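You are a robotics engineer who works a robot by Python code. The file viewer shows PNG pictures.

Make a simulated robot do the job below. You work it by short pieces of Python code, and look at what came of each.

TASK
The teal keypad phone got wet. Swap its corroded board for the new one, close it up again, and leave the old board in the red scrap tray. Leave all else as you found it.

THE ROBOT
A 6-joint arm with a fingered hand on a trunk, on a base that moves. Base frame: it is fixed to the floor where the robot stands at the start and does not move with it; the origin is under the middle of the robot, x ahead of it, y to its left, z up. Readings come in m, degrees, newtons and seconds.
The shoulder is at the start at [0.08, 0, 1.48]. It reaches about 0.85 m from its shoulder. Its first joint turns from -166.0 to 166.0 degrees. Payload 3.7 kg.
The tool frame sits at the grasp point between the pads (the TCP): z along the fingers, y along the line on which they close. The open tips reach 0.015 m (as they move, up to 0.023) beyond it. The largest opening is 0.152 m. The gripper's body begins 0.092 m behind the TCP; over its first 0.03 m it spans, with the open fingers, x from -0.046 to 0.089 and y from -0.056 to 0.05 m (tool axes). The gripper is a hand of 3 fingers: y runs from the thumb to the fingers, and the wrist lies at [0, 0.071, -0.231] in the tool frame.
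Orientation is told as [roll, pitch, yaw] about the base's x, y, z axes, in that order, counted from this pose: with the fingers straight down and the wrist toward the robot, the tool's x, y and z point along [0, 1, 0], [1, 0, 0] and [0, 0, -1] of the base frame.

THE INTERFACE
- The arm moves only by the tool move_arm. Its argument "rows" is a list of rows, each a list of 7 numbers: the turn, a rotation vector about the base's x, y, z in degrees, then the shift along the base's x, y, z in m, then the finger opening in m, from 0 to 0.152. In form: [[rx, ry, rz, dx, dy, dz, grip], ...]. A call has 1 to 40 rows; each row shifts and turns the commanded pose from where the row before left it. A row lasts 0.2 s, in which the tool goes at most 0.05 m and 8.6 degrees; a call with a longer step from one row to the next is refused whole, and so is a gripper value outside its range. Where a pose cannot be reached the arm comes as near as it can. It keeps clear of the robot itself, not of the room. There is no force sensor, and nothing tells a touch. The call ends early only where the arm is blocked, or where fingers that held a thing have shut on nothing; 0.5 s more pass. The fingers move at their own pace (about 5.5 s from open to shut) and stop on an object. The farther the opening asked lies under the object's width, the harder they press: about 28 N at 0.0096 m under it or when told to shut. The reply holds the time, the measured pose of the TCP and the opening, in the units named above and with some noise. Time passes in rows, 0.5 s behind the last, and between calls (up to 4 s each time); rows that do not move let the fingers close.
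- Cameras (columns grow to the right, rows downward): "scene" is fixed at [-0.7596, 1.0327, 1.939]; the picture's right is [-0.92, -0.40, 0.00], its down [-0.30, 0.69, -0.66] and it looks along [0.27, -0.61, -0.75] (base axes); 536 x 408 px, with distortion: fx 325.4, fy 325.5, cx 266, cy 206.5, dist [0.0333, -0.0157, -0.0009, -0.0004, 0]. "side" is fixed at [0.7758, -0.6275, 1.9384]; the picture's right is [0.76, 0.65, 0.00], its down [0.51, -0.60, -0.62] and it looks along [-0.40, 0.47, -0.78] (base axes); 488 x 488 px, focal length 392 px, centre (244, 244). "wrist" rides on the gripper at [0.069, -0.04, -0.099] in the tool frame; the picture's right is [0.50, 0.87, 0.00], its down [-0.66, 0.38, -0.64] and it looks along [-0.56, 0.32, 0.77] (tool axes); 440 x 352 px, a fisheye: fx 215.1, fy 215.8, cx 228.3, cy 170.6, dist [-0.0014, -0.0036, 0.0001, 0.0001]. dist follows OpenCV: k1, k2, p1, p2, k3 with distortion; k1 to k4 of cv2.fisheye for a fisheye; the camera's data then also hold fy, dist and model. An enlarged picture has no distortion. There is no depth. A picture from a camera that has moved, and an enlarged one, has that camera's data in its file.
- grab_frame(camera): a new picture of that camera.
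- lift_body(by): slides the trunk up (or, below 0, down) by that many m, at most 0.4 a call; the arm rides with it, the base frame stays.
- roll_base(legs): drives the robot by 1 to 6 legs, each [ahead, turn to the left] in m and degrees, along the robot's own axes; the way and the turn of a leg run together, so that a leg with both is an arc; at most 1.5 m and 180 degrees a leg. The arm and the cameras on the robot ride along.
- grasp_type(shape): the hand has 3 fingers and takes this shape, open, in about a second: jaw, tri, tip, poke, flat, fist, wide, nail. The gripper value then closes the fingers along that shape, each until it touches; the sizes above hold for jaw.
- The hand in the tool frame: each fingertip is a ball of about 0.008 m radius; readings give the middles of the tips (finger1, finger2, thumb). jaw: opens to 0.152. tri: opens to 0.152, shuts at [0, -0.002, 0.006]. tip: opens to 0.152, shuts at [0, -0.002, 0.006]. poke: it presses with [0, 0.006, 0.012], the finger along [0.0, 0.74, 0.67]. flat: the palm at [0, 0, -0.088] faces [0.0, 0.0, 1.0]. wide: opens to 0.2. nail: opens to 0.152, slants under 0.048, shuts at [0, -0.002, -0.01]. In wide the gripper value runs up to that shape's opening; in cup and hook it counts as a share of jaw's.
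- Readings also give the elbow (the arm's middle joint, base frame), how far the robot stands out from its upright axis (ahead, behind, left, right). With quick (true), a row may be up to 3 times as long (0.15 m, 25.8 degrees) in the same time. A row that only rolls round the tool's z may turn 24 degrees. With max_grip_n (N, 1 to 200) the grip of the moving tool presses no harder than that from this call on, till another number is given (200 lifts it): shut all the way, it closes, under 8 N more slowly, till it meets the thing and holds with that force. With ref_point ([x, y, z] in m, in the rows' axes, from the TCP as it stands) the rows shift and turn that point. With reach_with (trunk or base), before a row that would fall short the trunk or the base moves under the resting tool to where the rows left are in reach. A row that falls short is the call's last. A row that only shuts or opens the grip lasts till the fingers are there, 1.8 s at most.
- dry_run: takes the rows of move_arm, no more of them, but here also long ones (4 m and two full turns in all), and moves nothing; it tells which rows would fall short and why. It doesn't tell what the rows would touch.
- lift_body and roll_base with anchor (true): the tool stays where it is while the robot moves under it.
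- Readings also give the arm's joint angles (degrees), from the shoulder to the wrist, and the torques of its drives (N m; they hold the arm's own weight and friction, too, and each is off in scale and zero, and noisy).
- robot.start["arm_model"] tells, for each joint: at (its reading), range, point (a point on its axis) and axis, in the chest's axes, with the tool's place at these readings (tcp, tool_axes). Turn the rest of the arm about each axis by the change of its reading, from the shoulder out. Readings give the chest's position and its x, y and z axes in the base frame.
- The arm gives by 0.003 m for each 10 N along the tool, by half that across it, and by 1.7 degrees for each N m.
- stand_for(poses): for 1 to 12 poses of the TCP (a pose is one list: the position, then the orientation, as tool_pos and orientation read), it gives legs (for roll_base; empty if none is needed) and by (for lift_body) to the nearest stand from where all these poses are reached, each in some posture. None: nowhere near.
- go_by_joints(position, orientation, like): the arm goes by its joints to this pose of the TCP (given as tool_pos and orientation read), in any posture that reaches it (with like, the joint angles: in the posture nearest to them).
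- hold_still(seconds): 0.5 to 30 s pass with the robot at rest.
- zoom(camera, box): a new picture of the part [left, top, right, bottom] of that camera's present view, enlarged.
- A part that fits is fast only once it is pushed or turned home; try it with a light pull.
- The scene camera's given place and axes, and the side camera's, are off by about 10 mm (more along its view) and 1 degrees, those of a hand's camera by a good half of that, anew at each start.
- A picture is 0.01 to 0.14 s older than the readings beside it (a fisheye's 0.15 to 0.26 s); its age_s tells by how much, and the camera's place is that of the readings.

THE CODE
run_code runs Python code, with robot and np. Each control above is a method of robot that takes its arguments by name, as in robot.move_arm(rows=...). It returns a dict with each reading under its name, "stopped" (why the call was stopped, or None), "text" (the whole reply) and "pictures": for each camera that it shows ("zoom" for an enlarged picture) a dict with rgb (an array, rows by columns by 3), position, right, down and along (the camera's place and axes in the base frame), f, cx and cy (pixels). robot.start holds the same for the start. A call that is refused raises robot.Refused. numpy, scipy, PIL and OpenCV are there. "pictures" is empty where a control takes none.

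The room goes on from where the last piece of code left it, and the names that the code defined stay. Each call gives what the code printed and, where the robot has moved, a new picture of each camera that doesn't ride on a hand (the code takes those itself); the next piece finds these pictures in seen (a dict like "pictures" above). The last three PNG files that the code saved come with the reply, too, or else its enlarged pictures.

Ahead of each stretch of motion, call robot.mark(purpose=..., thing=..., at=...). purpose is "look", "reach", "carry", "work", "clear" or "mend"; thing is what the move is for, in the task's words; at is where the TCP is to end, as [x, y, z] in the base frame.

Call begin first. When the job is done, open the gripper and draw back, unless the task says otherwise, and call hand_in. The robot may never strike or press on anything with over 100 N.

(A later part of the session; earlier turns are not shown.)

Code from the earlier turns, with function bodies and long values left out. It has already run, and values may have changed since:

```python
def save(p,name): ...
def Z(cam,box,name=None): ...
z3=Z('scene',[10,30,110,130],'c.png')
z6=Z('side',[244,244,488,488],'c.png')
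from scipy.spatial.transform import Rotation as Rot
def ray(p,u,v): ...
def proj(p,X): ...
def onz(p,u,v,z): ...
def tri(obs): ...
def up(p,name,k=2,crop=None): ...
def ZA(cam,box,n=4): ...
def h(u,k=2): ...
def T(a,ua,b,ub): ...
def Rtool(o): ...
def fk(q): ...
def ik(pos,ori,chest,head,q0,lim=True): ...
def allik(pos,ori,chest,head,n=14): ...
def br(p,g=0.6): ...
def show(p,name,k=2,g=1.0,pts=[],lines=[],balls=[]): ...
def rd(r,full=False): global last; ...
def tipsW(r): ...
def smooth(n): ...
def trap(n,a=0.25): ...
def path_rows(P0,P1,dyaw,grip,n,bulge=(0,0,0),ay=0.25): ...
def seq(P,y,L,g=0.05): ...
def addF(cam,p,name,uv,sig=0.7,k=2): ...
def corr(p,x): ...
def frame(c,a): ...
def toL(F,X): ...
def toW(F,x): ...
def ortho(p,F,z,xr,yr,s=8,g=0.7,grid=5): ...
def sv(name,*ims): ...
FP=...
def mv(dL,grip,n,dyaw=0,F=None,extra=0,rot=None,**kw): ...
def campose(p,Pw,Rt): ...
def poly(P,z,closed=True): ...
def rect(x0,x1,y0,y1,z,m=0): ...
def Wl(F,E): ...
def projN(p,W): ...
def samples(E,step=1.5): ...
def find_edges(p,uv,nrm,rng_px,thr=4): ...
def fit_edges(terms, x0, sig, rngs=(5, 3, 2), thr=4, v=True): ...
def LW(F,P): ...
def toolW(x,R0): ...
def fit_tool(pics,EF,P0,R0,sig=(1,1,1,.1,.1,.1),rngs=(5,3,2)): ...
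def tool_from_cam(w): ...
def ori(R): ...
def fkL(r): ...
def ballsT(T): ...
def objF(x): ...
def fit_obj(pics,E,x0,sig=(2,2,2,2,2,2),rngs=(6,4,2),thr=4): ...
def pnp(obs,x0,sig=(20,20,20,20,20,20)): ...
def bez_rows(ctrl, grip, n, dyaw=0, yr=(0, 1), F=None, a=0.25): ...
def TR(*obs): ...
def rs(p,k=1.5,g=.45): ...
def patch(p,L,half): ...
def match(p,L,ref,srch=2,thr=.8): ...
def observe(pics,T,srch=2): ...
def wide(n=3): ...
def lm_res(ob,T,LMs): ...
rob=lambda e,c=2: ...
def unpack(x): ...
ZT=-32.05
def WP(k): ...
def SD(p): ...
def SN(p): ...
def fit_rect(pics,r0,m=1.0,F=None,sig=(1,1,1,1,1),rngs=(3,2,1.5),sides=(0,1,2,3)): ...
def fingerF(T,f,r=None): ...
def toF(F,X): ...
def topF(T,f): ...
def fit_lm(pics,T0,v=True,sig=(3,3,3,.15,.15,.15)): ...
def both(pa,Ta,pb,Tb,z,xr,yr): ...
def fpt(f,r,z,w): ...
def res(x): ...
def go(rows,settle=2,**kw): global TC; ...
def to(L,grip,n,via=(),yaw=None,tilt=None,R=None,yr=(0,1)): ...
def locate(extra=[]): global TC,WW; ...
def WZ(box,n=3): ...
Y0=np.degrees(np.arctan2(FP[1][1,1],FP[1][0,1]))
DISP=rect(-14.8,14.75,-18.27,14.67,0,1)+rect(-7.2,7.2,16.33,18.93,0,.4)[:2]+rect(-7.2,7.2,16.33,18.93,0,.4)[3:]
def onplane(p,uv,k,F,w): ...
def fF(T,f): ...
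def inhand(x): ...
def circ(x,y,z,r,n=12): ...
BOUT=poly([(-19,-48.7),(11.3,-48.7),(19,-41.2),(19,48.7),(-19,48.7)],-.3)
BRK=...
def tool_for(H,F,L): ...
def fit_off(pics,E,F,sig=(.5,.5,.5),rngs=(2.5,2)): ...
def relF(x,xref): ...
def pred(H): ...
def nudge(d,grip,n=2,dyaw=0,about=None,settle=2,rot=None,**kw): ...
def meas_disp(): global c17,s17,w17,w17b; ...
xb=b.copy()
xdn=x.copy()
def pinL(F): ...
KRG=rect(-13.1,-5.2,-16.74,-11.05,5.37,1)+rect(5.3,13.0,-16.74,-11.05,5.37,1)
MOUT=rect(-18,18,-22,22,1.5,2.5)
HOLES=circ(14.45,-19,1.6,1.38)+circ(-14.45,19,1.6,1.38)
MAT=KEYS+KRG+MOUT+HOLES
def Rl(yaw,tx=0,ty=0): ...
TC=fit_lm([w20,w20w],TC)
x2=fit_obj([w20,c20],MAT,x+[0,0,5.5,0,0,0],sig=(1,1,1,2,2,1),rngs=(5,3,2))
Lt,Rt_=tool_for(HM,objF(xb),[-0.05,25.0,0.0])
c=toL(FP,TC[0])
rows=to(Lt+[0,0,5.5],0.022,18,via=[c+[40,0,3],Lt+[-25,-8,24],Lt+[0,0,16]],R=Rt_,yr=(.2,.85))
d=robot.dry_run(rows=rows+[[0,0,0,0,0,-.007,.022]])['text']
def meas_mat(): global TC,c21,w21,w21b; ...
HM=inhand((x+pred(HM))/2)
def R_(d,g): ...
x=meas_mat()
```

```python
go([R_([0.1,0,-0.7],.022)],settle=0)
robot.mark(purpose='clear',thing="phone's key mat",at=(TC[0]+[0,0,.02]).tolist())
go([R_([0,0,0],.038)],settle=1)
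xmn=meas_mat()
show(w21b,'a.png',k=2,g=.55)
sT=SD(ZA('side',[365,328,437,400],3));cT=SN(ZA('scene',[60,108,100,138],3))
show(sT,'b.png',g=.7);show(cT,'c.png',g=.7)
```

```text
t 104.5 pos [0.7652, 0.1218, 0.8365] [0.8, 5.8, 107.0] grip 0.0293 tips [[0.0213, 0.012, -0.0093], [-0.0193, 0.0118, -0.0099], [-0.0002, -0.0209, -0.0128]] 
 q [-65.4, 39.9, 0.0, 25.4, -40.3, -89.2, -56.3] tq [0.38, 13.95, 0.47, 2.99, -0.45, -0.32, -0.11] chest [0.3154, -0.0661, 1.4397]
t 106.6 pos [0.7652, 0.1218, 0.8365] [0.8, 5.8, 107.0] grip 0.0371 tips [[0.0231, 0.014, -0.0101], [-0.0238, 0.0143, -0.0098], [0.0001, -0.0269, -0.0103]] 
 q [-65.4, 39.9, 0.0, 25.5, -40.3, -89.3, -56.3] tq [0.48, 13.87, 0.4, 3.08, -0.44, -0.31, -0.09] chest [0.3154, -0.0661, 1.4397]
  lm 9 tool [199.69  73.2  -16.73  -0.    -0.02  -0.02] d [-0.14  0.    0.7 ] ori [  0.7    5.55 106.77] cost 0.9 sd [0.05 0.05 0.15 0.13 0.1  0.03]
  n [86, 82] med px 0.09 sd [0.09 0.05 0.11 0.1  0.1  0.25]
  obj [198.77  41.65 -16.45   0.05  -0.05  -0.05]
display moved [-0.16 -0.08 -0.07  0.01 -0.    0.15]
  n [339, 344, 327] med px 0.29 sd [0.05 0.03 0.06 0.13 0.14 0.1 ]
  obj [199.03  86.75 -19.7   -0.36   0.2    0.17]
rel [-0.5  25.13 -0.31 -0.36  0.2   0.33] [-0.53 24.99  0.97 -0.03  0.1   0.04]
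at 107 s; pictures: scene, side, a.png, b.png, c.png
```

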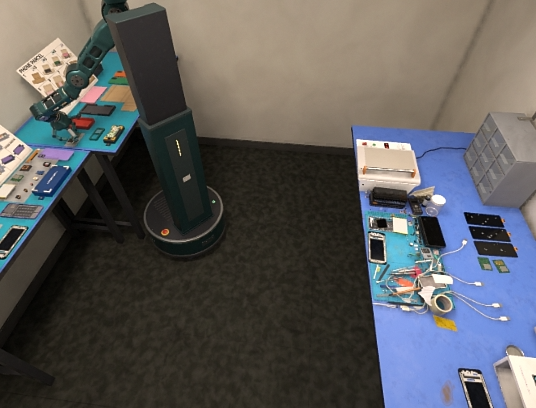

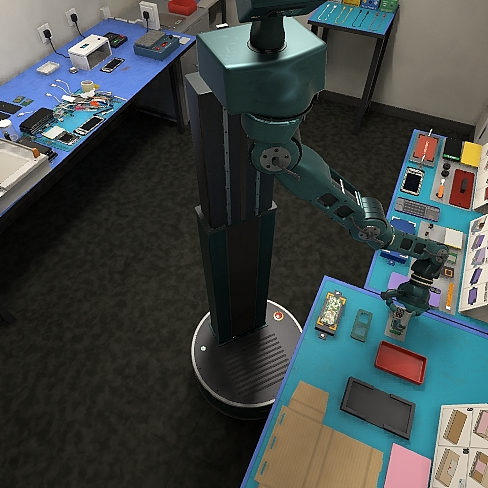

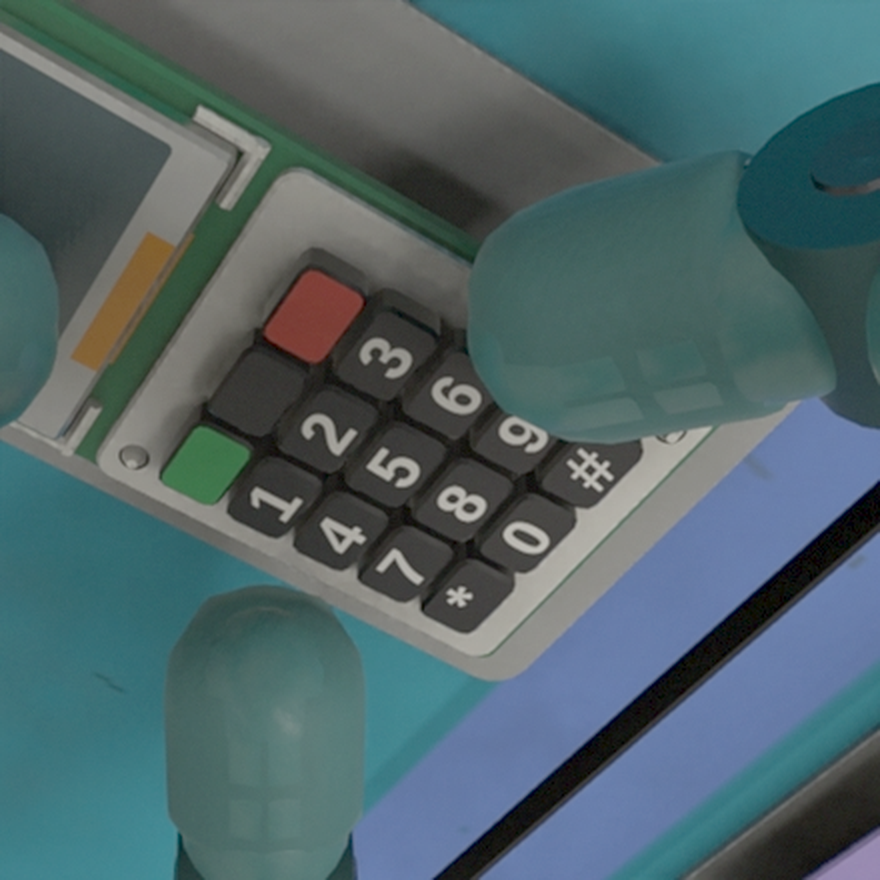

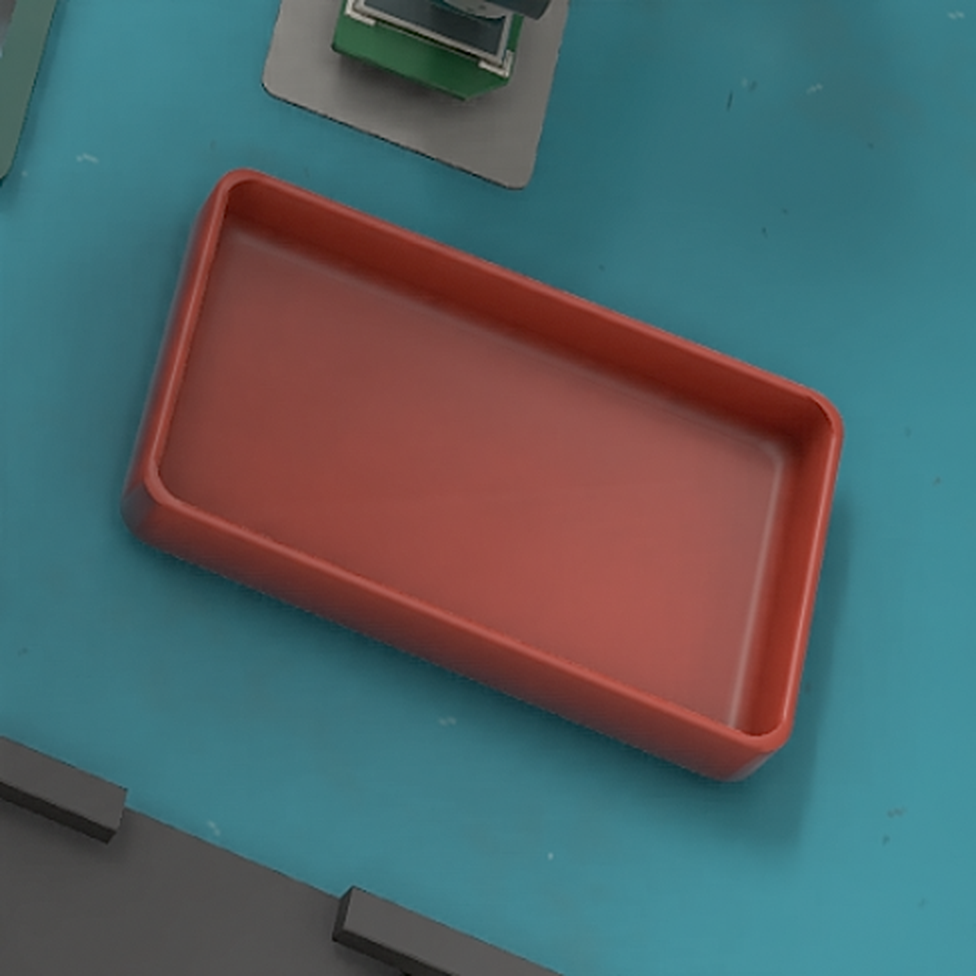

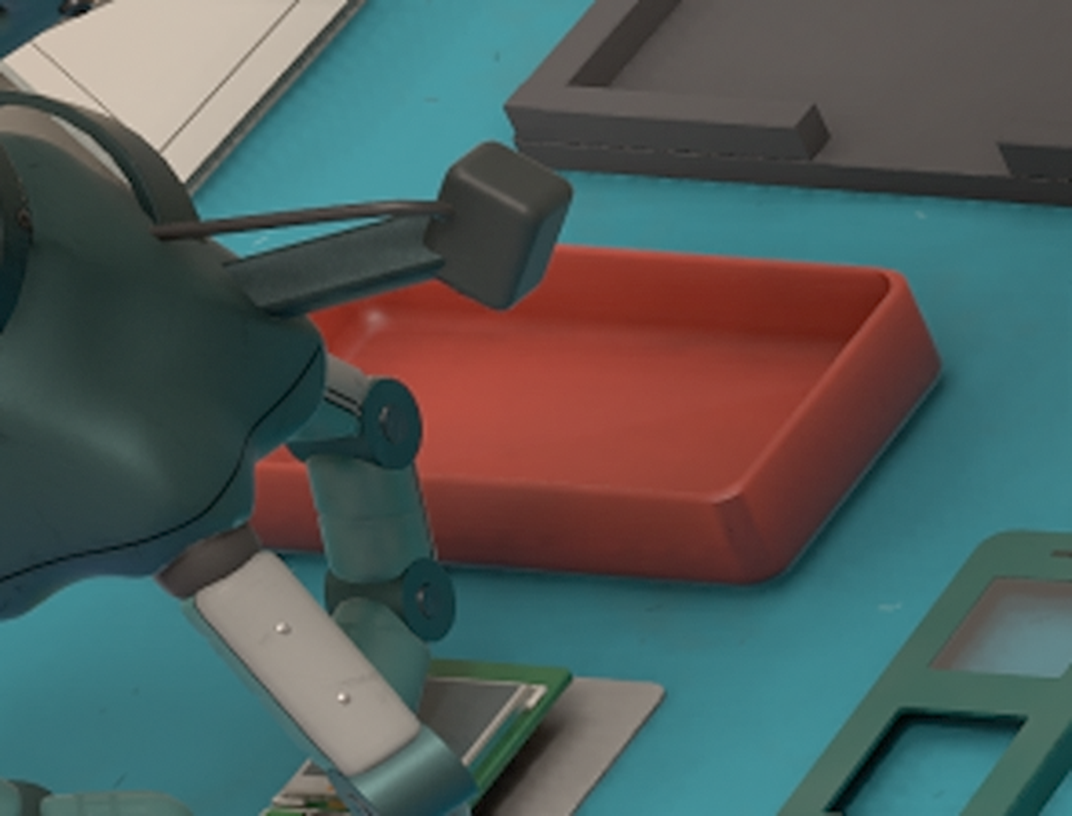

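```python
print(TR((sT,2,(232,178)),(cT,2,(728,495))),TR((sT,2,(155,492)),(cT,2,(892,272))),'floor',TR((sT,2,(776,453)),(cT,2,(375,320))))
sv('a.png',ortho(sT,FP,-11,(150,310),(-125,-15),6))
print('sheet',toL(FP,onz(SN(z3),291,346,toW(FP,[0,0,ZT])[2])),toL(FP,onz(SN(z3),420,203,toW(FP,[0,0,ZT])[2])),toL(FP,tri([(SN(z3),90,167),(SD(z6),487,322)])[0]))
CH2=np.array([.3158,-.066,1.44])
def Rt2(yaw,tilt): return Rot.from_euler('z',yaw-Y0,degrees=True).as_matrix()@Rl(Y0,-tilt)
def chk(P,yaw,tilt,q0,off=(0,17,-2)):
    R=Rt2(yaw,tilt);p=toW(FP,P)-R@np.array(off)/1000
    q,e=ik(p,ori(R),CH2,-23.85,q0);print(P,yaw,tilt,'X' if e>.5 else '',q.round(0))
for t in (7,12): chk((0,0,-7),Y0,t,[-60,0,0,90,-40,-100,-70]);chk((0,0,3),Y0,t,[-60,0,0,90,-40,-100,-70]);chk((199,61,-22),Y0,t,[-60,30,0,40,-40,-90,-70])
for yaw in (16.4,26,36,170,180,190):
    for t in (7,20): chk((228,-73,-14),yaw,t,[-30,30,0,50,-10,-80,-20 if yaw<100 else -160])
```

```text
(array([165.1, -33.9,  -9.6]), array([0.1, 0.1])) (array([ 165.9, -111.2,   -8.2]), array([0.5, 0.5])) floor (array([266.6, -64.8,   6.5]), array([13.2, 13.2]))
sheet [ 361.7119 -152.4588  -32.05  ] [ 360.3977 -563.3976  -32.05  ] [ 436.5984 -156.7069  204.1367]
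(0, 0, -7) 106.36113921964363 7  [ -67.   -8.    0.   99.  -44. -110.  -72.]
(0, 0, 3) 106.36113921964363 7  [ -67.   -9.    0.  102.  -45. -112.  -73.]
(199, 61, -22) 106.36113921964363 7  [-63.  34.   0.  35. -43. -91. -60.]
(0, 0, -7) 106.36113921964363 12  [ -71.   -7.    0.   96.  -47. -113.  -69.]
(0, 0, 3) 106.36113921964363 12  [ -71.   -7.    0.   98.  -48. -115.  -71.]
(199, 61, -22) 106.36113921964363 12  [-65.  43.   0.  13. -46. -86. -50.]
(228, -73, -14) 16.4 7 X [ -36.   48.    0.   13.   -3. -102.   -4.]
(228, -73, -14) 16.4 20 X [ -36.   49.    0.   13.   -4. -108.   -4.]
(228, -73, -14) 26 7 X [ -37.   48.    0.   13.  -10. -101.  -11.]
(228, -73, -14) 26 20 X [ -38.   49.    0.   13.  -11. -108.  -11.]
(228, -73, -14) 36 7 X [ -38.   48.    0.   13.  -16. -100.  -19.]
(228, -73, -14) 36 20 X [ -40.   48.    0.   13.  -18. -106.  -18.]
(228, -73, -14) 170 7  [ -39.   14.    0.   71.  -27.  -44. -142.]
(228, -73, -14) 170 20  [ -43.    7.    0.   75.  -47.  -35. -123.]
(228, -73, -14) 180 7  [ -37.   13.    0.   72.  -15.  -40. -159.]
(228, -73, -14) 180 20  [ -39.    6.    0.   77.  -30.  -27. -145.]
(228, -73, -14) 190 7 X [ -37.   13.    0.   72.   -7.  -38. -172.]
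(228, -73, -14) 190 20 X [ -36.    5.    0.   77.   -7.  -23. -172.]
at 107 s; pictures: a.png
```

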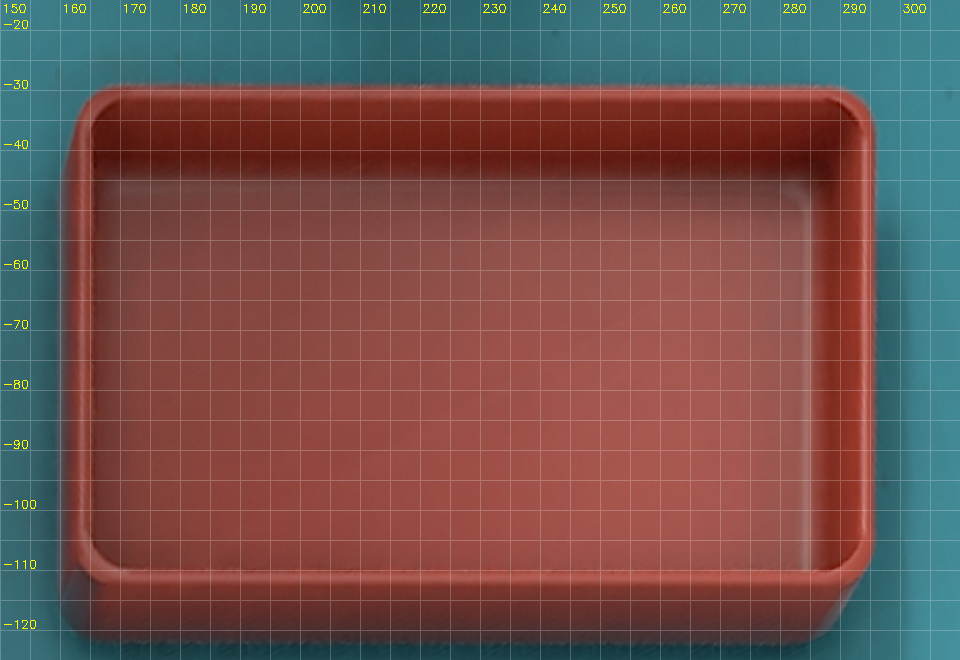

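```python
sP=SD(ZA('side',[303,285,361,343],3));cP=SN(ZA('scene',[95,120,133,149],3))
BRK=[(a+[0,-.25,-.25],b+[0,-.25,-.25]) for a,b in BRK]
xo=fit_obj([sP,cP],BOUT+BRK,[0,0.5,-4.7,0,0,0],sig=(1,1,.2,.1,.1,.5),rngs=(3,2))
Rb=Rl(Y0,-9)
Lb=np.array([0.0,0.5,-7.3])-FP[1].T@Rb@np.array([0,17.3,-2.0]);print(Lb)
c=toL(FP,TC[0])
rows=to(Lb+[-1.2,0.6,5],[0.038]*2+[0.048]*14,16,via=[c+[0,0,26],(100,25,8),Lb+[8,0,18]],R=Rb,yr=(.15,.85))
d=robot.dry_run(rows=rows)['text'];print(d)
if d.startswith('every'):
    robot.mark(purpose='reach',thing="corroded old board",at=toW(FP,Lb).tolist())
    go(rows);locate()
    w22=WZ([140,100,320,250],2);show(w22,'a.png',k=2.5,g=.55,lines=Wl(objF(xo),BOUT))
    c22=SN(ZA('scene',[95,120,133,149],2));show(c22,'b.png',g=.55)
    sN2=SD(ZA('side',[376,299,422,345],3));cN2=SN(ZA('scene',[59,127,91,151],3));sv('c.png',rs(sP,1.5,.7),rs(sN2,1.5,.7))
```

```text
n [321, 329] med px 0.45 sd [0.05 0.07 0.06 0.07 0.09 0.09]
  obj [-0.08  0.17 -4.73 -0.04 -0.   -0.16]
[ -0.     -16.8999  -6.5691]
every row is in reach
fingertips at the last pose, as now bent (base frame): [[0.571, -0.013, 0.858], [0.617, 0.001, 0.858], [0.605, -0.045, 0.865]]
t 110.3 pos [0.5975, -0.0203, 0.8505] [0.2, 9.2, 106.5] grip 0.0476 tips [[0.0274, 0.0158, -0.0102], [-0.028, 0.0156, -0.0096], [-0.0007, -0.0322, -0.0097]] 
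 q [-69.4, -7.2, 0.0, 98.4, -45.7, -112.4, -71.1] tq [0.38, 3.27, 0.24, 3.63, -0.56, -0.24, -0.08] chest [0.3153, -0.0663, 1.4397]
  lm 11 tool [  1.2  -15.15  -2.47  -0.    -0.05  -0.03] d [ 2.4   1.15 -0.9 ] ori [ -0.05   9.   106.32] cost 1.3 sd [0.05 0.06 0.1  0.04 0.06 0.02]
at 110 s; pictures: scene, side, a.png, b.png, c.png
```

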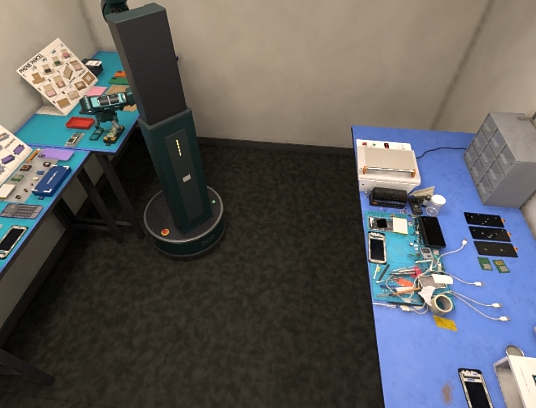

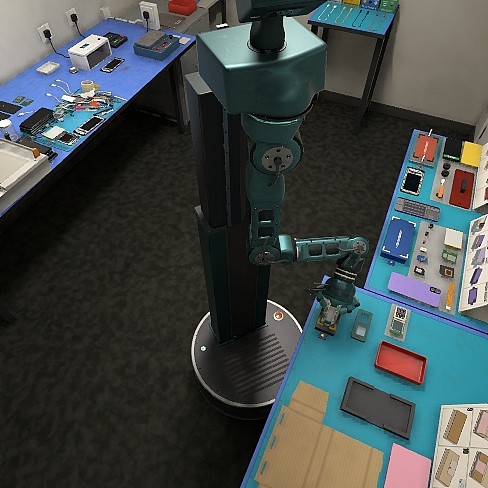

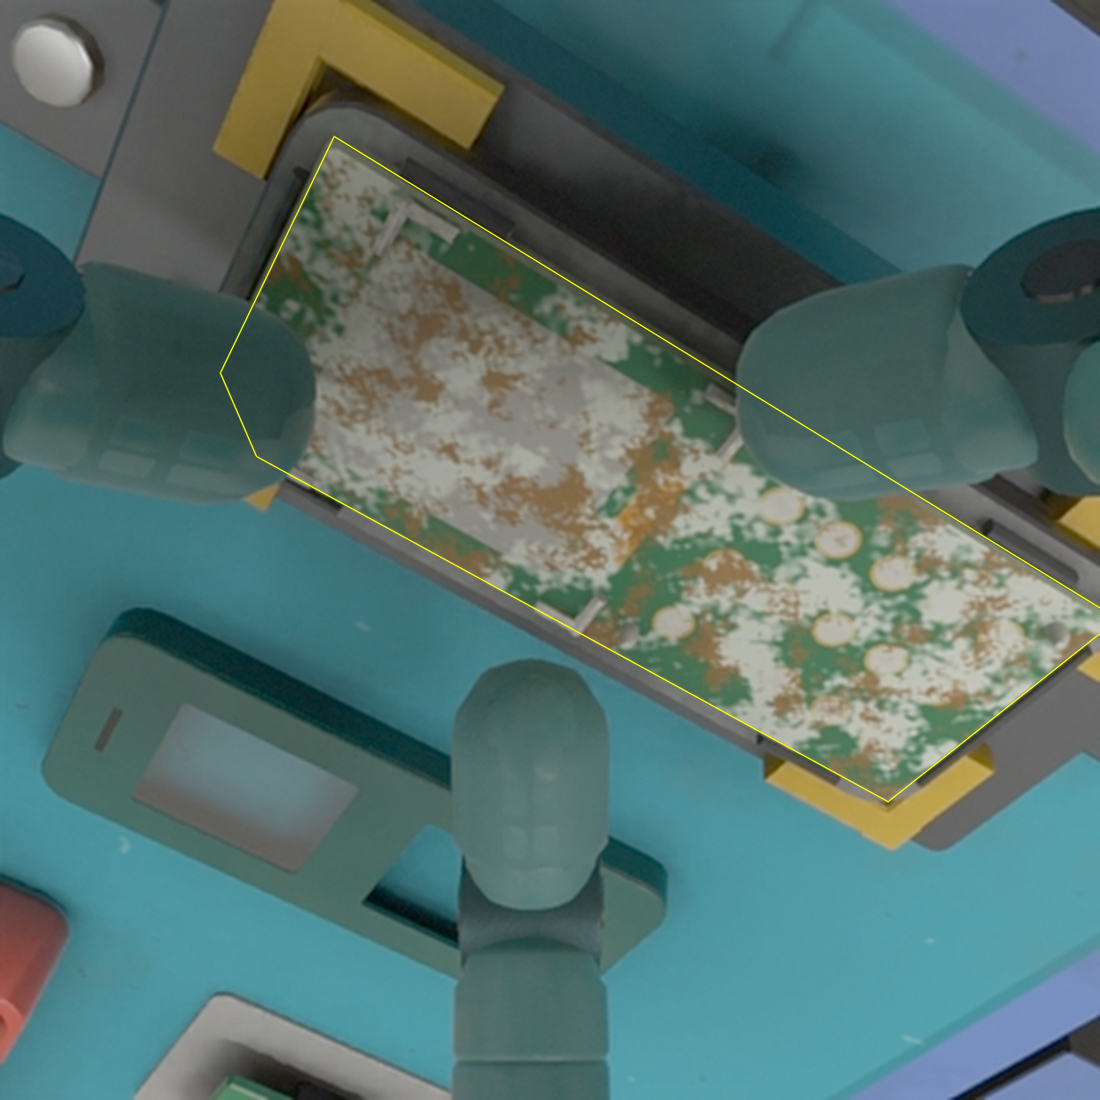

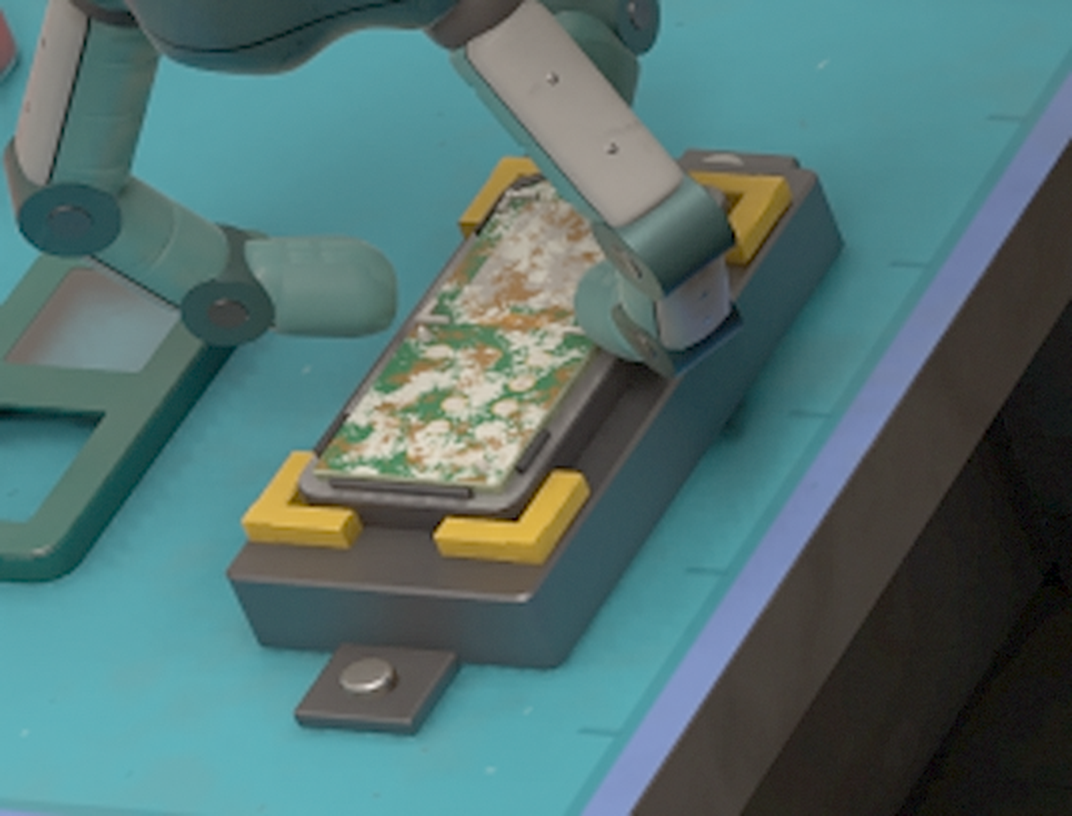

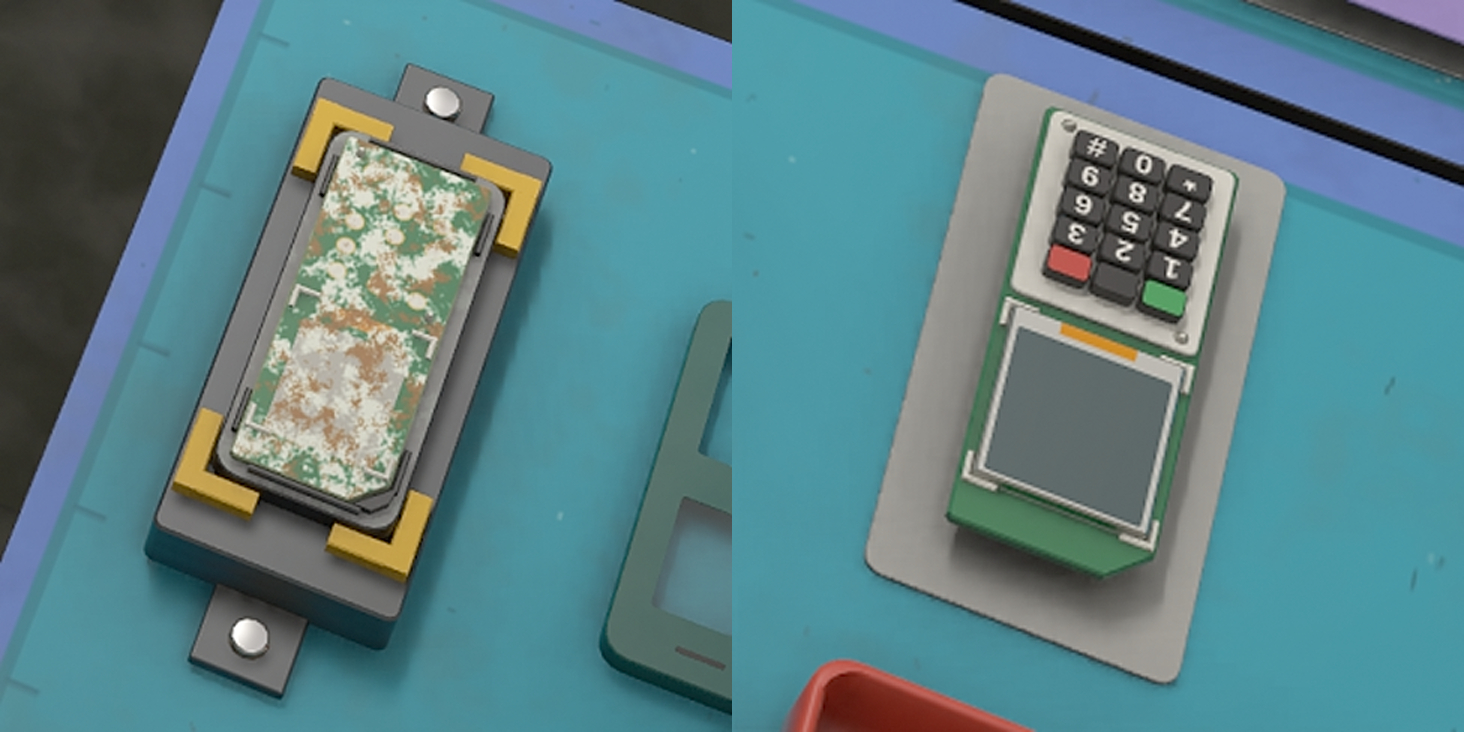

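```python
go([R_([-0.6,-1.0,-0.2],.048),R_([-0.35,-0.7,-1.0],.048),R_([0,0,-1.8],.048),R_([0,0,-1.1],.048)]);locate()
w23=WZ([140,100,320,250],2);c23=SN(ZA('scene',[95,120,133,149],2))
sv('a.png',rs(w23,1.85,.55),rs(c23,1.85*440/408,.55)[:814])
```

```text
t 111.6 pos [0.598, -0.0223, 0.8464] [0.2, 9.2, 106.5] grip 0.0477 tips [[0.0279, 0.0164, -0.0107], [-0.0275, 0.0158, -0.0096], [-0.0007, -0.0322, -0.0097]] 
 q [-69.1, -7.3, 0.0, 97.5, -45.5, -111.5, -70.6] tq [0.42, 3.49, 0.36, 3.77, -0.52, -0.02, -0.08] chest [0.3151, -0.0663, 1.4397]
  lm 11 tool [  0.17 -16.5   -6.81  -0.01   0.08  -0.  ] d [-0.08  0.34 -0.24] ori [  0.03   9.02 106.33] cost 0.8 sd [0.05 0.06 0.1  0.04 0.06 0.02]
at 112 s; pictures: scene, side, a.png
```

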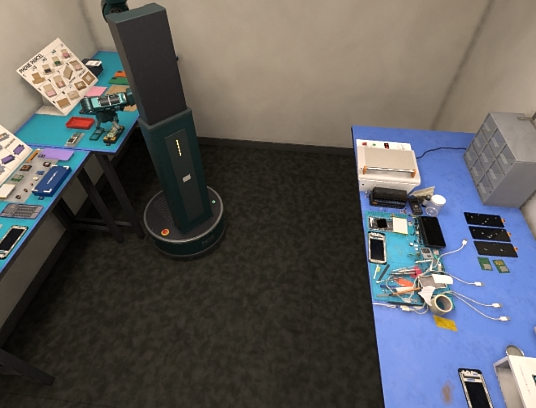

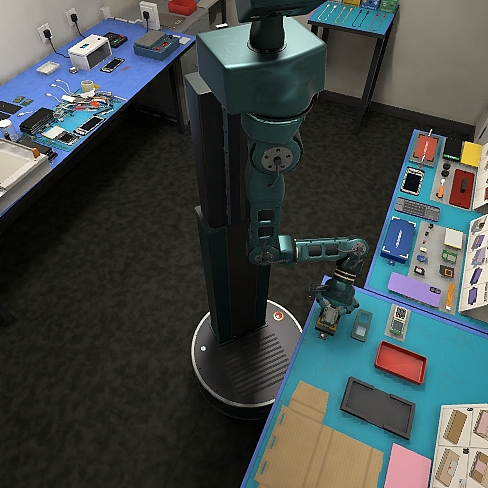

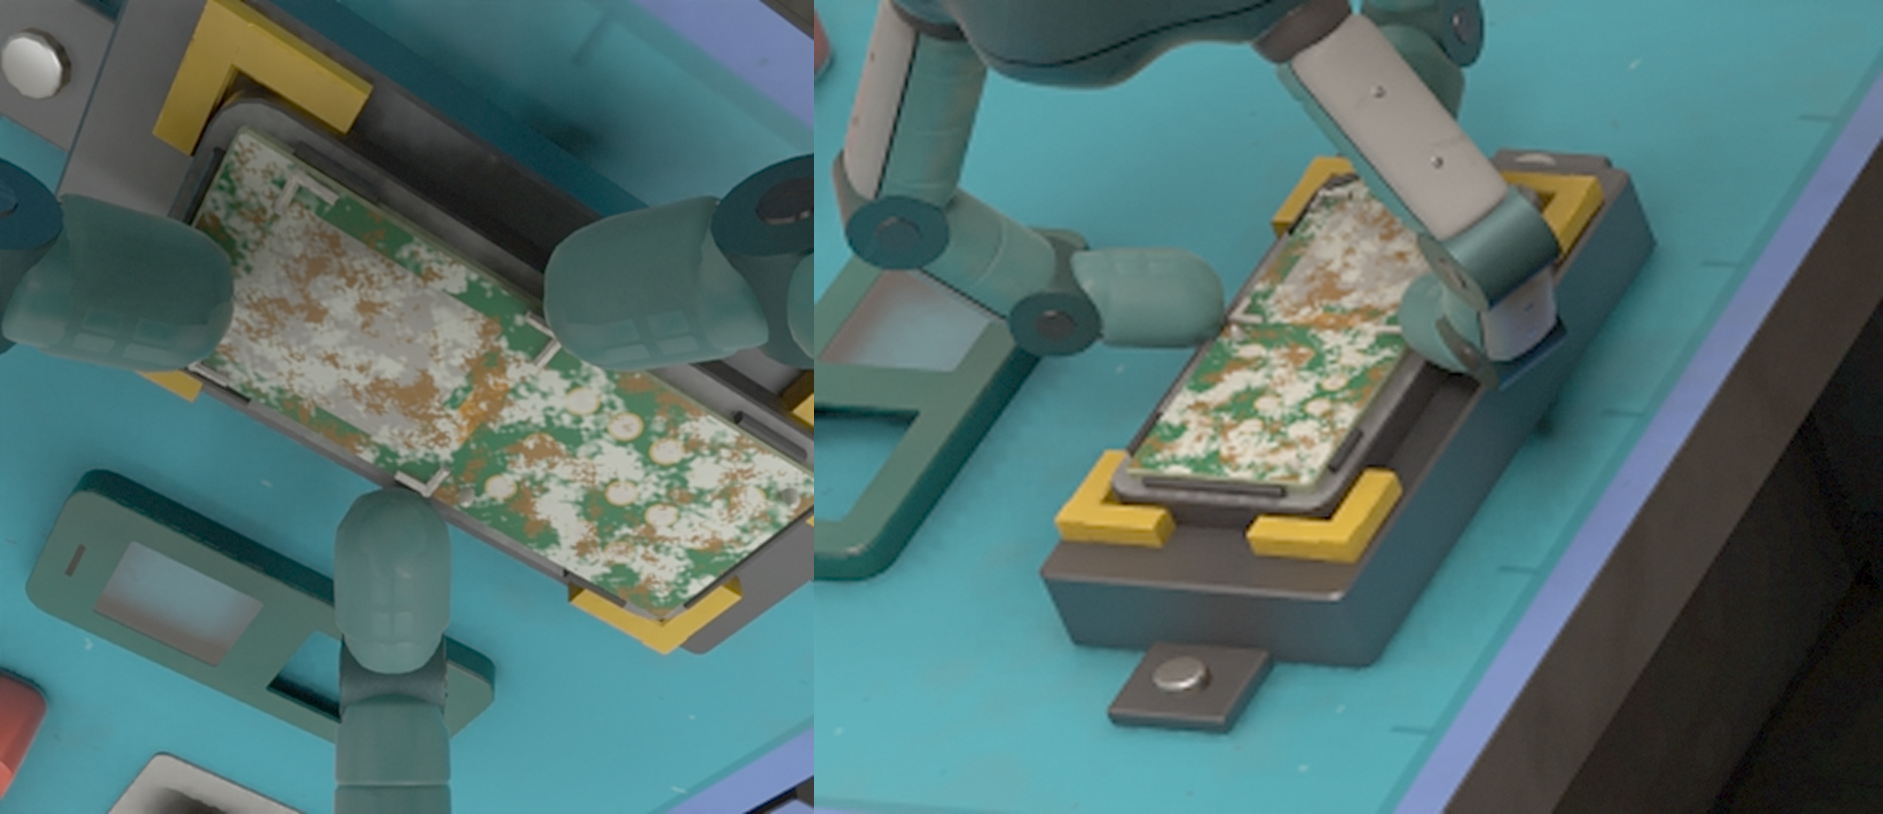

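```python
T23=TC
go([R_([0,0,0],.036)],max_grip_n=5,settle=1)
ft=np.array(last['fingertips']);span=(ft[0,0]-ft[1,0])*1000;print('span',span)
if span>48:
    robot.mark(purpose='carry',thing="corroded old board, to the red scrap tray",at=toW(FP,[245,-70,-12]).tolist())
    go(to(toL(FP,TC[0])+[0,0,10],0.036,4),settle=1)
w24=WZ([140,100,320,250],1);c24=SN(ZA('scene',[95,120,133,149],1));w24w=ZA('wrist',[110,40,370,260],1)
TC=fit_lm([w24,w24w],TC);w24=campose(w24,*TC)
x=fit_obj([w24,c24],BOUT+BRK,xo+[0,0,10.5,0,0,0],sig=(1,1,1,2,2,1),rngs=(8,5,3,2))
show(w24,'a.png',k=2,g=.55,lines=Wl(objF(x),BOUT+BRK));show(c24,'b.png',g=.55,lines=Wl(objF(x),BOUT))
```

```text
t 113.0 pos [0.5982, -0.0221, 0.8462] [0.2, 9.2, 106.5] grip 0.0396 tips [[0.0252, 0.0136, -0.0102], [-0.0248, 0.014, -0.0104], [0.0002, -0.0243, -0.0113]] 
 q [-69.1, -7.2, 0.0, 97.4, -45.5, -111.5, -70.5] tq [0.71, 3.38, 0.35, 3.81, -0.64, -0.27, -0.12] chest [0.3153, -0.0661, 1.4397]
span 50.0
t 114.2 pos [0.5985, -0.0223, 0.8567] [0.2, 9.2, 106.5] grip 0.0394 tips [[0.0252, 0.0136, -0.0102], [-0.0248, 0.014, -0.0104], [0.0002, -0.0243, -0.0113]] 
 q [-69.0, -7.5, 0.0, 99.9, -46.2, -112.9, -72.4] tq [0.58, 2.62, 0.35, 3.68, -0.54, -0.19, -0.13] chest [0.3153, -0.0663, 1.4397]
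  lm 10 tool [  0.18 -17.08   2.56  -0.04  -0.02  -0.02] d [ 0.01 -0.58 -0.63] ori [  0.01   9.06 106.31] cost 1.5 sd [0.07 0.07 0.14 0.05 0.06 0.02]
  n [242, 272] med px 0.49 sd [0.08 0.07 0.1  0.14 0.17 0.11]
  obj [-0.54 -0.59  5.37  2.07 -2.   -0.43]
at 114 s; pictures: scene, side, a.png, b.png
```

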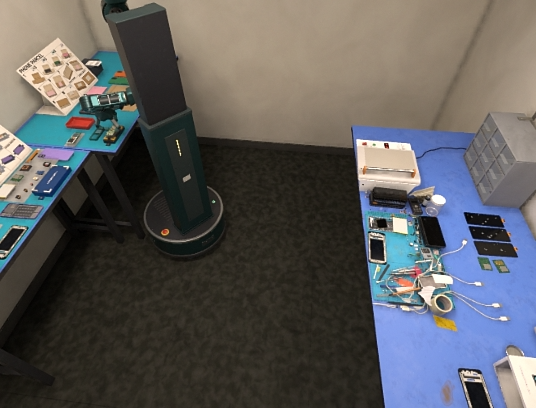

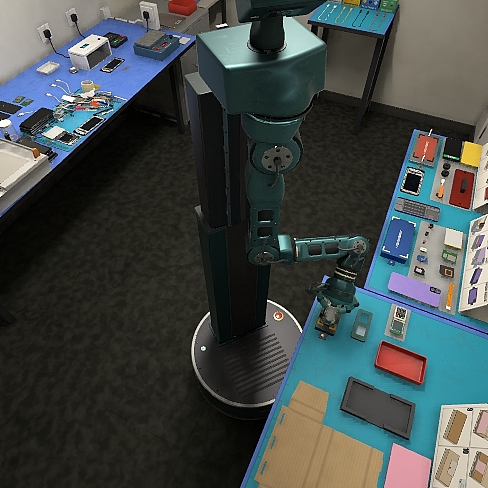

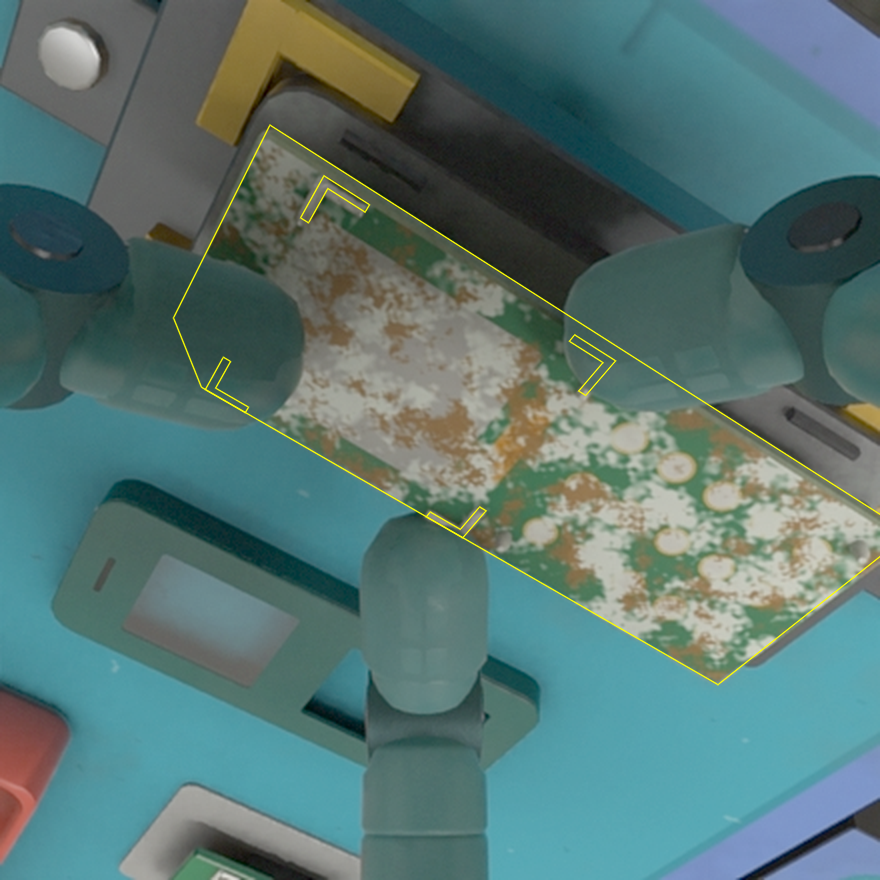

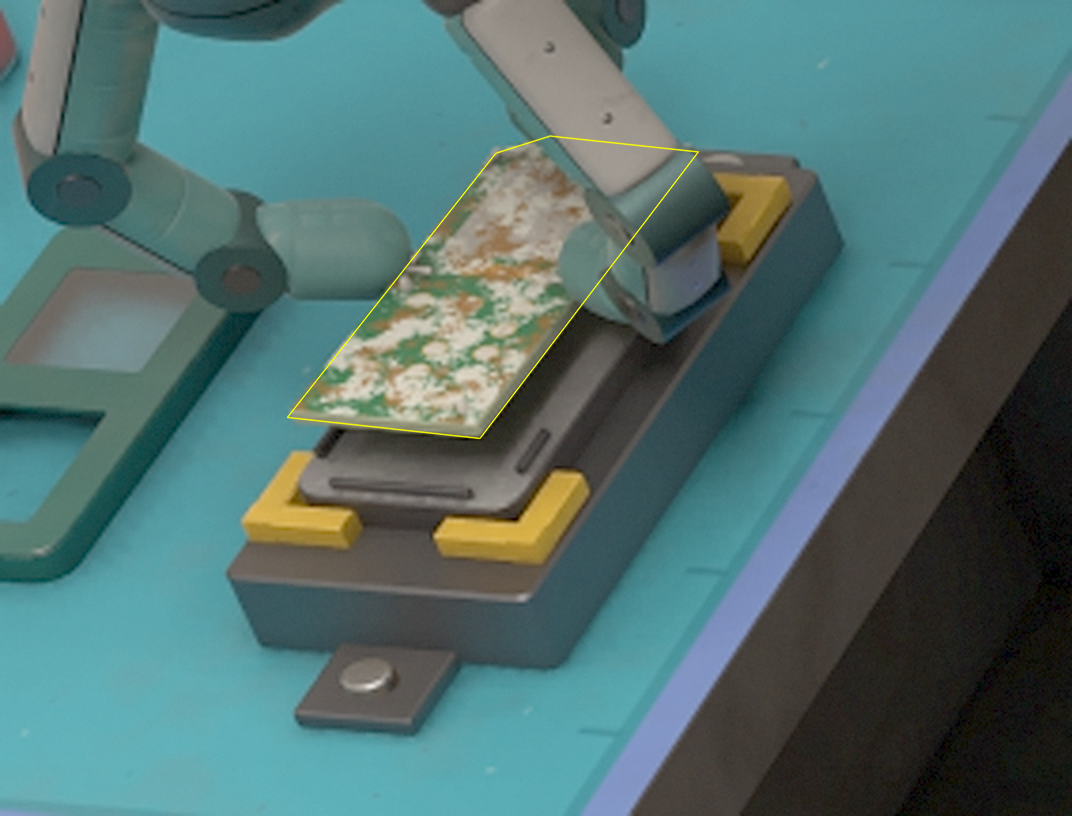

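```python
obs=[]
for a,b_,c_ in [((781,505),(630,436),None),((837,540),(676,467),None),((893,574),(722,496),(487,353)),((834,629),(672,541),(437,350)),((887,660),(717,567),None),((672,622),(540,530),None)]:
    Lp=toL(objF(xo),onz(w22,h(a[0],2.5),h(a[1],2.5),objF(xo)[0][2]));obs.append((w24,2,Lp,b_))
    if c_: obs.append((c24,2,Lp,c_))
obs+=[(w24,2,(-17.9,-40.5,1.15),(326,180)),(c24,2,(-19,48.4,0),(477,426)),(c24,2,(19,48.4,0),(288,412))]
x=pnp(obs,x)
HB=inhand(x)
def Fobj(c,yaw,pitch): # object frame: turned by yaw, its +y end down by pitch
    return (toW(FP,c),FP[1]@Rot.from_euler('z',yaw,degrees=True).as_matrix()@Rot.from_euler('x',-pitch,degrees=True).as_matrix())
def hand_pts(T,r,rth=None):
    o=[]
    for f in range(3):
        r_=rth if (f==2 and rth) else r
        J=[np.array([r_,-9.9]),np.array([r_+21.5,-17.9]),np.array([r_+37.8,-48.7])]
        for a,b in zip(J[:-1],J[1:]):
            for t in np.linspace(0,1,15): p=a+(b-a)*t;o.append(toL(FP,T[0]+T[1]@fpt(f,p[0],p[1],0)))
        for w in (-5,5): o.append(toL(FP,T[0]+T[1]@fpt(f,*J[1],w)))
    return np.array(o)
def box_d(P,lo,hi): return np.linalg.norm(np.maximum(0,np.maximum(np.array(lo)-P,P-np.array(hi))),axis=1).min()
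WALLS=[((162.5,-32.5,-32),(296,-30,-9.3)),((162.5,-113.5,-32),(296,-111,-9.3)),((162.5,-113,-32),(165,-30,-9.3)),((293.5,-113,-32),(296,-30,-9.3))]
for yaw,pitch in [(80,0),(80,8),(78,14),(78,18)]:
    best=None
    for cy in np.arange(-78,-65,1.):
        for z in np.arange(-20,0,.5):
            F=Fobj([231,cy,z],yaw,pitch);L_,R2=tool_for(HB,F,[0,0,0]);T_=(toW(FP,L_),R2)
            if min(box_d(hand_pts(T_,r,rt),*w) for w in WALLS for r,rt in ((29,24),(32,32)))>9.5: break
        if best is None or z<best[1]: best=(cy,z,min(toL(FP,toW(F,[a,48.7,-2.8]))[2] for a in (-19,19)),ik(T_[0],ori(R2),CH2,-23.85,[-37,13,0,72,-15,-40,-159]))
    print(yaw,pitch,best)
```

```text
pnp [-0.62 -0.74  5.76  3.    0.38 -0.34] rms 0.75
80 0 (np.float64(-73.0), np.float64(-7.0), np.float64(-9.800000000000031), (array([ -35.9875,   10.072 ,    0.    ,   75.3823,   -7.4003,  -33.7364,
       -170.1654]), np.float64(8.200288077994202e-12)))
80 8 (np.float64(-74.0), np.float64(-5.5), np.float64(-15.050480609231531), (array([ -36.308 ,    5.6232,    0.    ,   77.9919,  -11.8838,  -24.1395,
       -165.9665]), np.float64(2.2675544373977112e-13)))
78 14 (np.float64(-78.0), np.float64(-4.0), np.float64(-18.498424349276622), (array([ -36.9019,    2.9727,    0.    ,   78.3418,  -26.2238,  -17.1578,
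       -151.1363]), np.float64(1.2469326953527414e-12)))
78 18 (np.float64(-68.0), np.float64(-3.5), np.float64(-21.212085871686327), (array([ -39.1937,    1.3776,    0.    ,   77.9056,  -46.3836,  -13.6967,
       -130.5471]), np.float64(3.072618141933208e-11)))
at 114 s; pictures: none, as the robot has not moved
```

```python
res_=[]
for yaw,pitch in [(78,-12),(78,-14),(78,-16)]:
    best=None
    for cy in np.arange(-78,-65,.5):
        for z in np.arange(-20,0,.25):
            F=Fobj([229,cy,z],yaw,pitch);L_,R2=tool_for(HB,F,[0,0,0]);T_=(toW(FP,L_),R2)
            if min(box_d(hand_pts(T_,r,rt),*w) for w in WALLS for r,rt in ((29,24),(32,32)))>8.8: break
        if best is None or z<best[1]: best=(cy,z,min(toL(FP,toW(F,[a,-48.7,-2.8]))[2] for a in (-19,19)),ik(T_[0],ori(R2),CH2,-23.85,[-37,13,0,72,-15,-40,-159]),L_,R2)
    print(yaw,pitch,best[:5]);res_.append(best)
Ltr,Rtr=res_[1][4:]
c=toL(FP,TC[0])
rows=to(Ltr+[0,0,7],0.036,22,via=[c+[30,0,10],(130,-40,26),Ltr+[-6,2,38]],R=Rtr,yr=(.12,.85))
Tq=TC;o=[]
for w_ in rows:
    Tq=(Tq[0]+np.array(w_[3:6]),Rot.from_rotvec(np.radians(w_[:3])).as_matrix()@Tq[1]);Fq=(Tq[0]+Tq[1]@HB[0],Tq[1]@HB[1])
    B_=np.array([toL(FP,toW(Fq,[a,b_,-2.8])) for a in (-19,0,19) for b_ in np.linspace(-49,49,21)])
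    o.append((round(min(box_d(B_,*w) for w in WALLS),1),round(box_d(B_,(-30,-69,-32),(30,69,-5.5)),1),round(min(box_d(hand_pts(Tq,29,24),*w) for w in WALLS)-9,1)))
print([tuple(map(float,a)) for a in o])
d=robot.dry_run(rows=rows+[[0,0,0,0,0,-.007,.036]])['text'];print(d)
if d.startswith('every') and min(min(a) for a in o)>3:
    go(rows);locate()
    w25=WZ([100,40,380,280],2);show(w25,'a.png',k=2,g=.6,lines=Wl(FP,rect(165,293.5,-111,-32.5,-9.3))+Wl(objF(pred(HB)),BOUT))
    c25=SN(ZA('scene',[58,100,104,136],2));show(c25,'b.png',g=.6)
```

```text
78 -12 (np.float64(-73.0), np.float64(-9.0), np.float64(-21.864112624879528), (array([ -35.5808,   17.8523,    0.    ,   67.2972,   -6.0185,  -45.4449,
       -170.0074]), np.float64(2.317486970518402e-13)), array([244.4902, -75.3585, -14.7131]))
78 -14 (np.float64(-74.5), np.float64(-8.5), np.float64(-22.99842434927657), (array([ -35.2254,   19.3699,    0.    ,   65.4527,   -5.2853,  -47.0571,
       -170.7516]), np.float64(3.6953874401773985e-11)), array([244.2858, -76.8151, -14.7555]))
78 -16 (np.float64(-78.0), np.float64(-6.25), np.float64(-22.365071976915175), (array([ -34.6058,   20.9054,    0.    ,   63.8589,   -4.3893,  -48.9245,
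       -171.8265]), np.float64(1.454787840319104e-12)), array([244.0631, -80.2678, -13.0403]))
[(143.4, 6.2, 114.2), (139.3, 7.5, 110.6), (132.4, 9.6, 104.5), (122.7, 12.3, 95.9), (109.2, 15.3, 86.0), (90.5, 19.4, 77.2), (72.4, 28.2, 69.5), (55.3, 34.8, 63.0), (40.3, 42.4, 55.0), (29.6, 51.4, 45.3), (27.5, 61.5, 37.6), (28.8, 72.6, 35.6), (31.0, 84.6, 34.7), (33.9, 97.4, 34.4), (31.3, 111.0, 33.7), (27.0, 124.4, 31.6), (20.7, 136.8, 27.5), (13.8, 143.7, 22.0), (9.4, 147.1, 15.6), (8.5, 148.5, 10.9), (8.2, 149.0, 8.0), (8.2, 149.1, 7.1)]
every row is in reach
fingertips at the last pose, as now bent (base frame): [[0.837, -0.037, 0.85], [0.833, 0.013, 0.85], [0.874, -0.009, 0.85]]
t 119.1 pos [0.849, -0.0099, 0.8464] [-0.6, -1.7, -175.2] grip 0.0394 tips [[0.0252, 0.0136, -0.0102], [-0.0248, 0.014, -0.0104], [0.0002, -0.0243, -0.0113]] 
 q [-35.5, 19.1, 0.0, 67.7, -5.1, -48.8, -171.0] tq [0.56, 10.73, 0.16, 4.75, -0.04, 0.66, -0.1] chest [0.3153, -0.0663, 1.4397]
  lm 6 tool [242.71 -74.97  -6.18   0.09  -0.1    0.02] d [-1.58  1.85  1.58] ori [  -0.53   -1.86 -175.41] cost 1.2 sd [0.07 0.07 0.12 0.1  0.1  0.03]
at 119 s; pictures: scene, side, a.png, b.png
```

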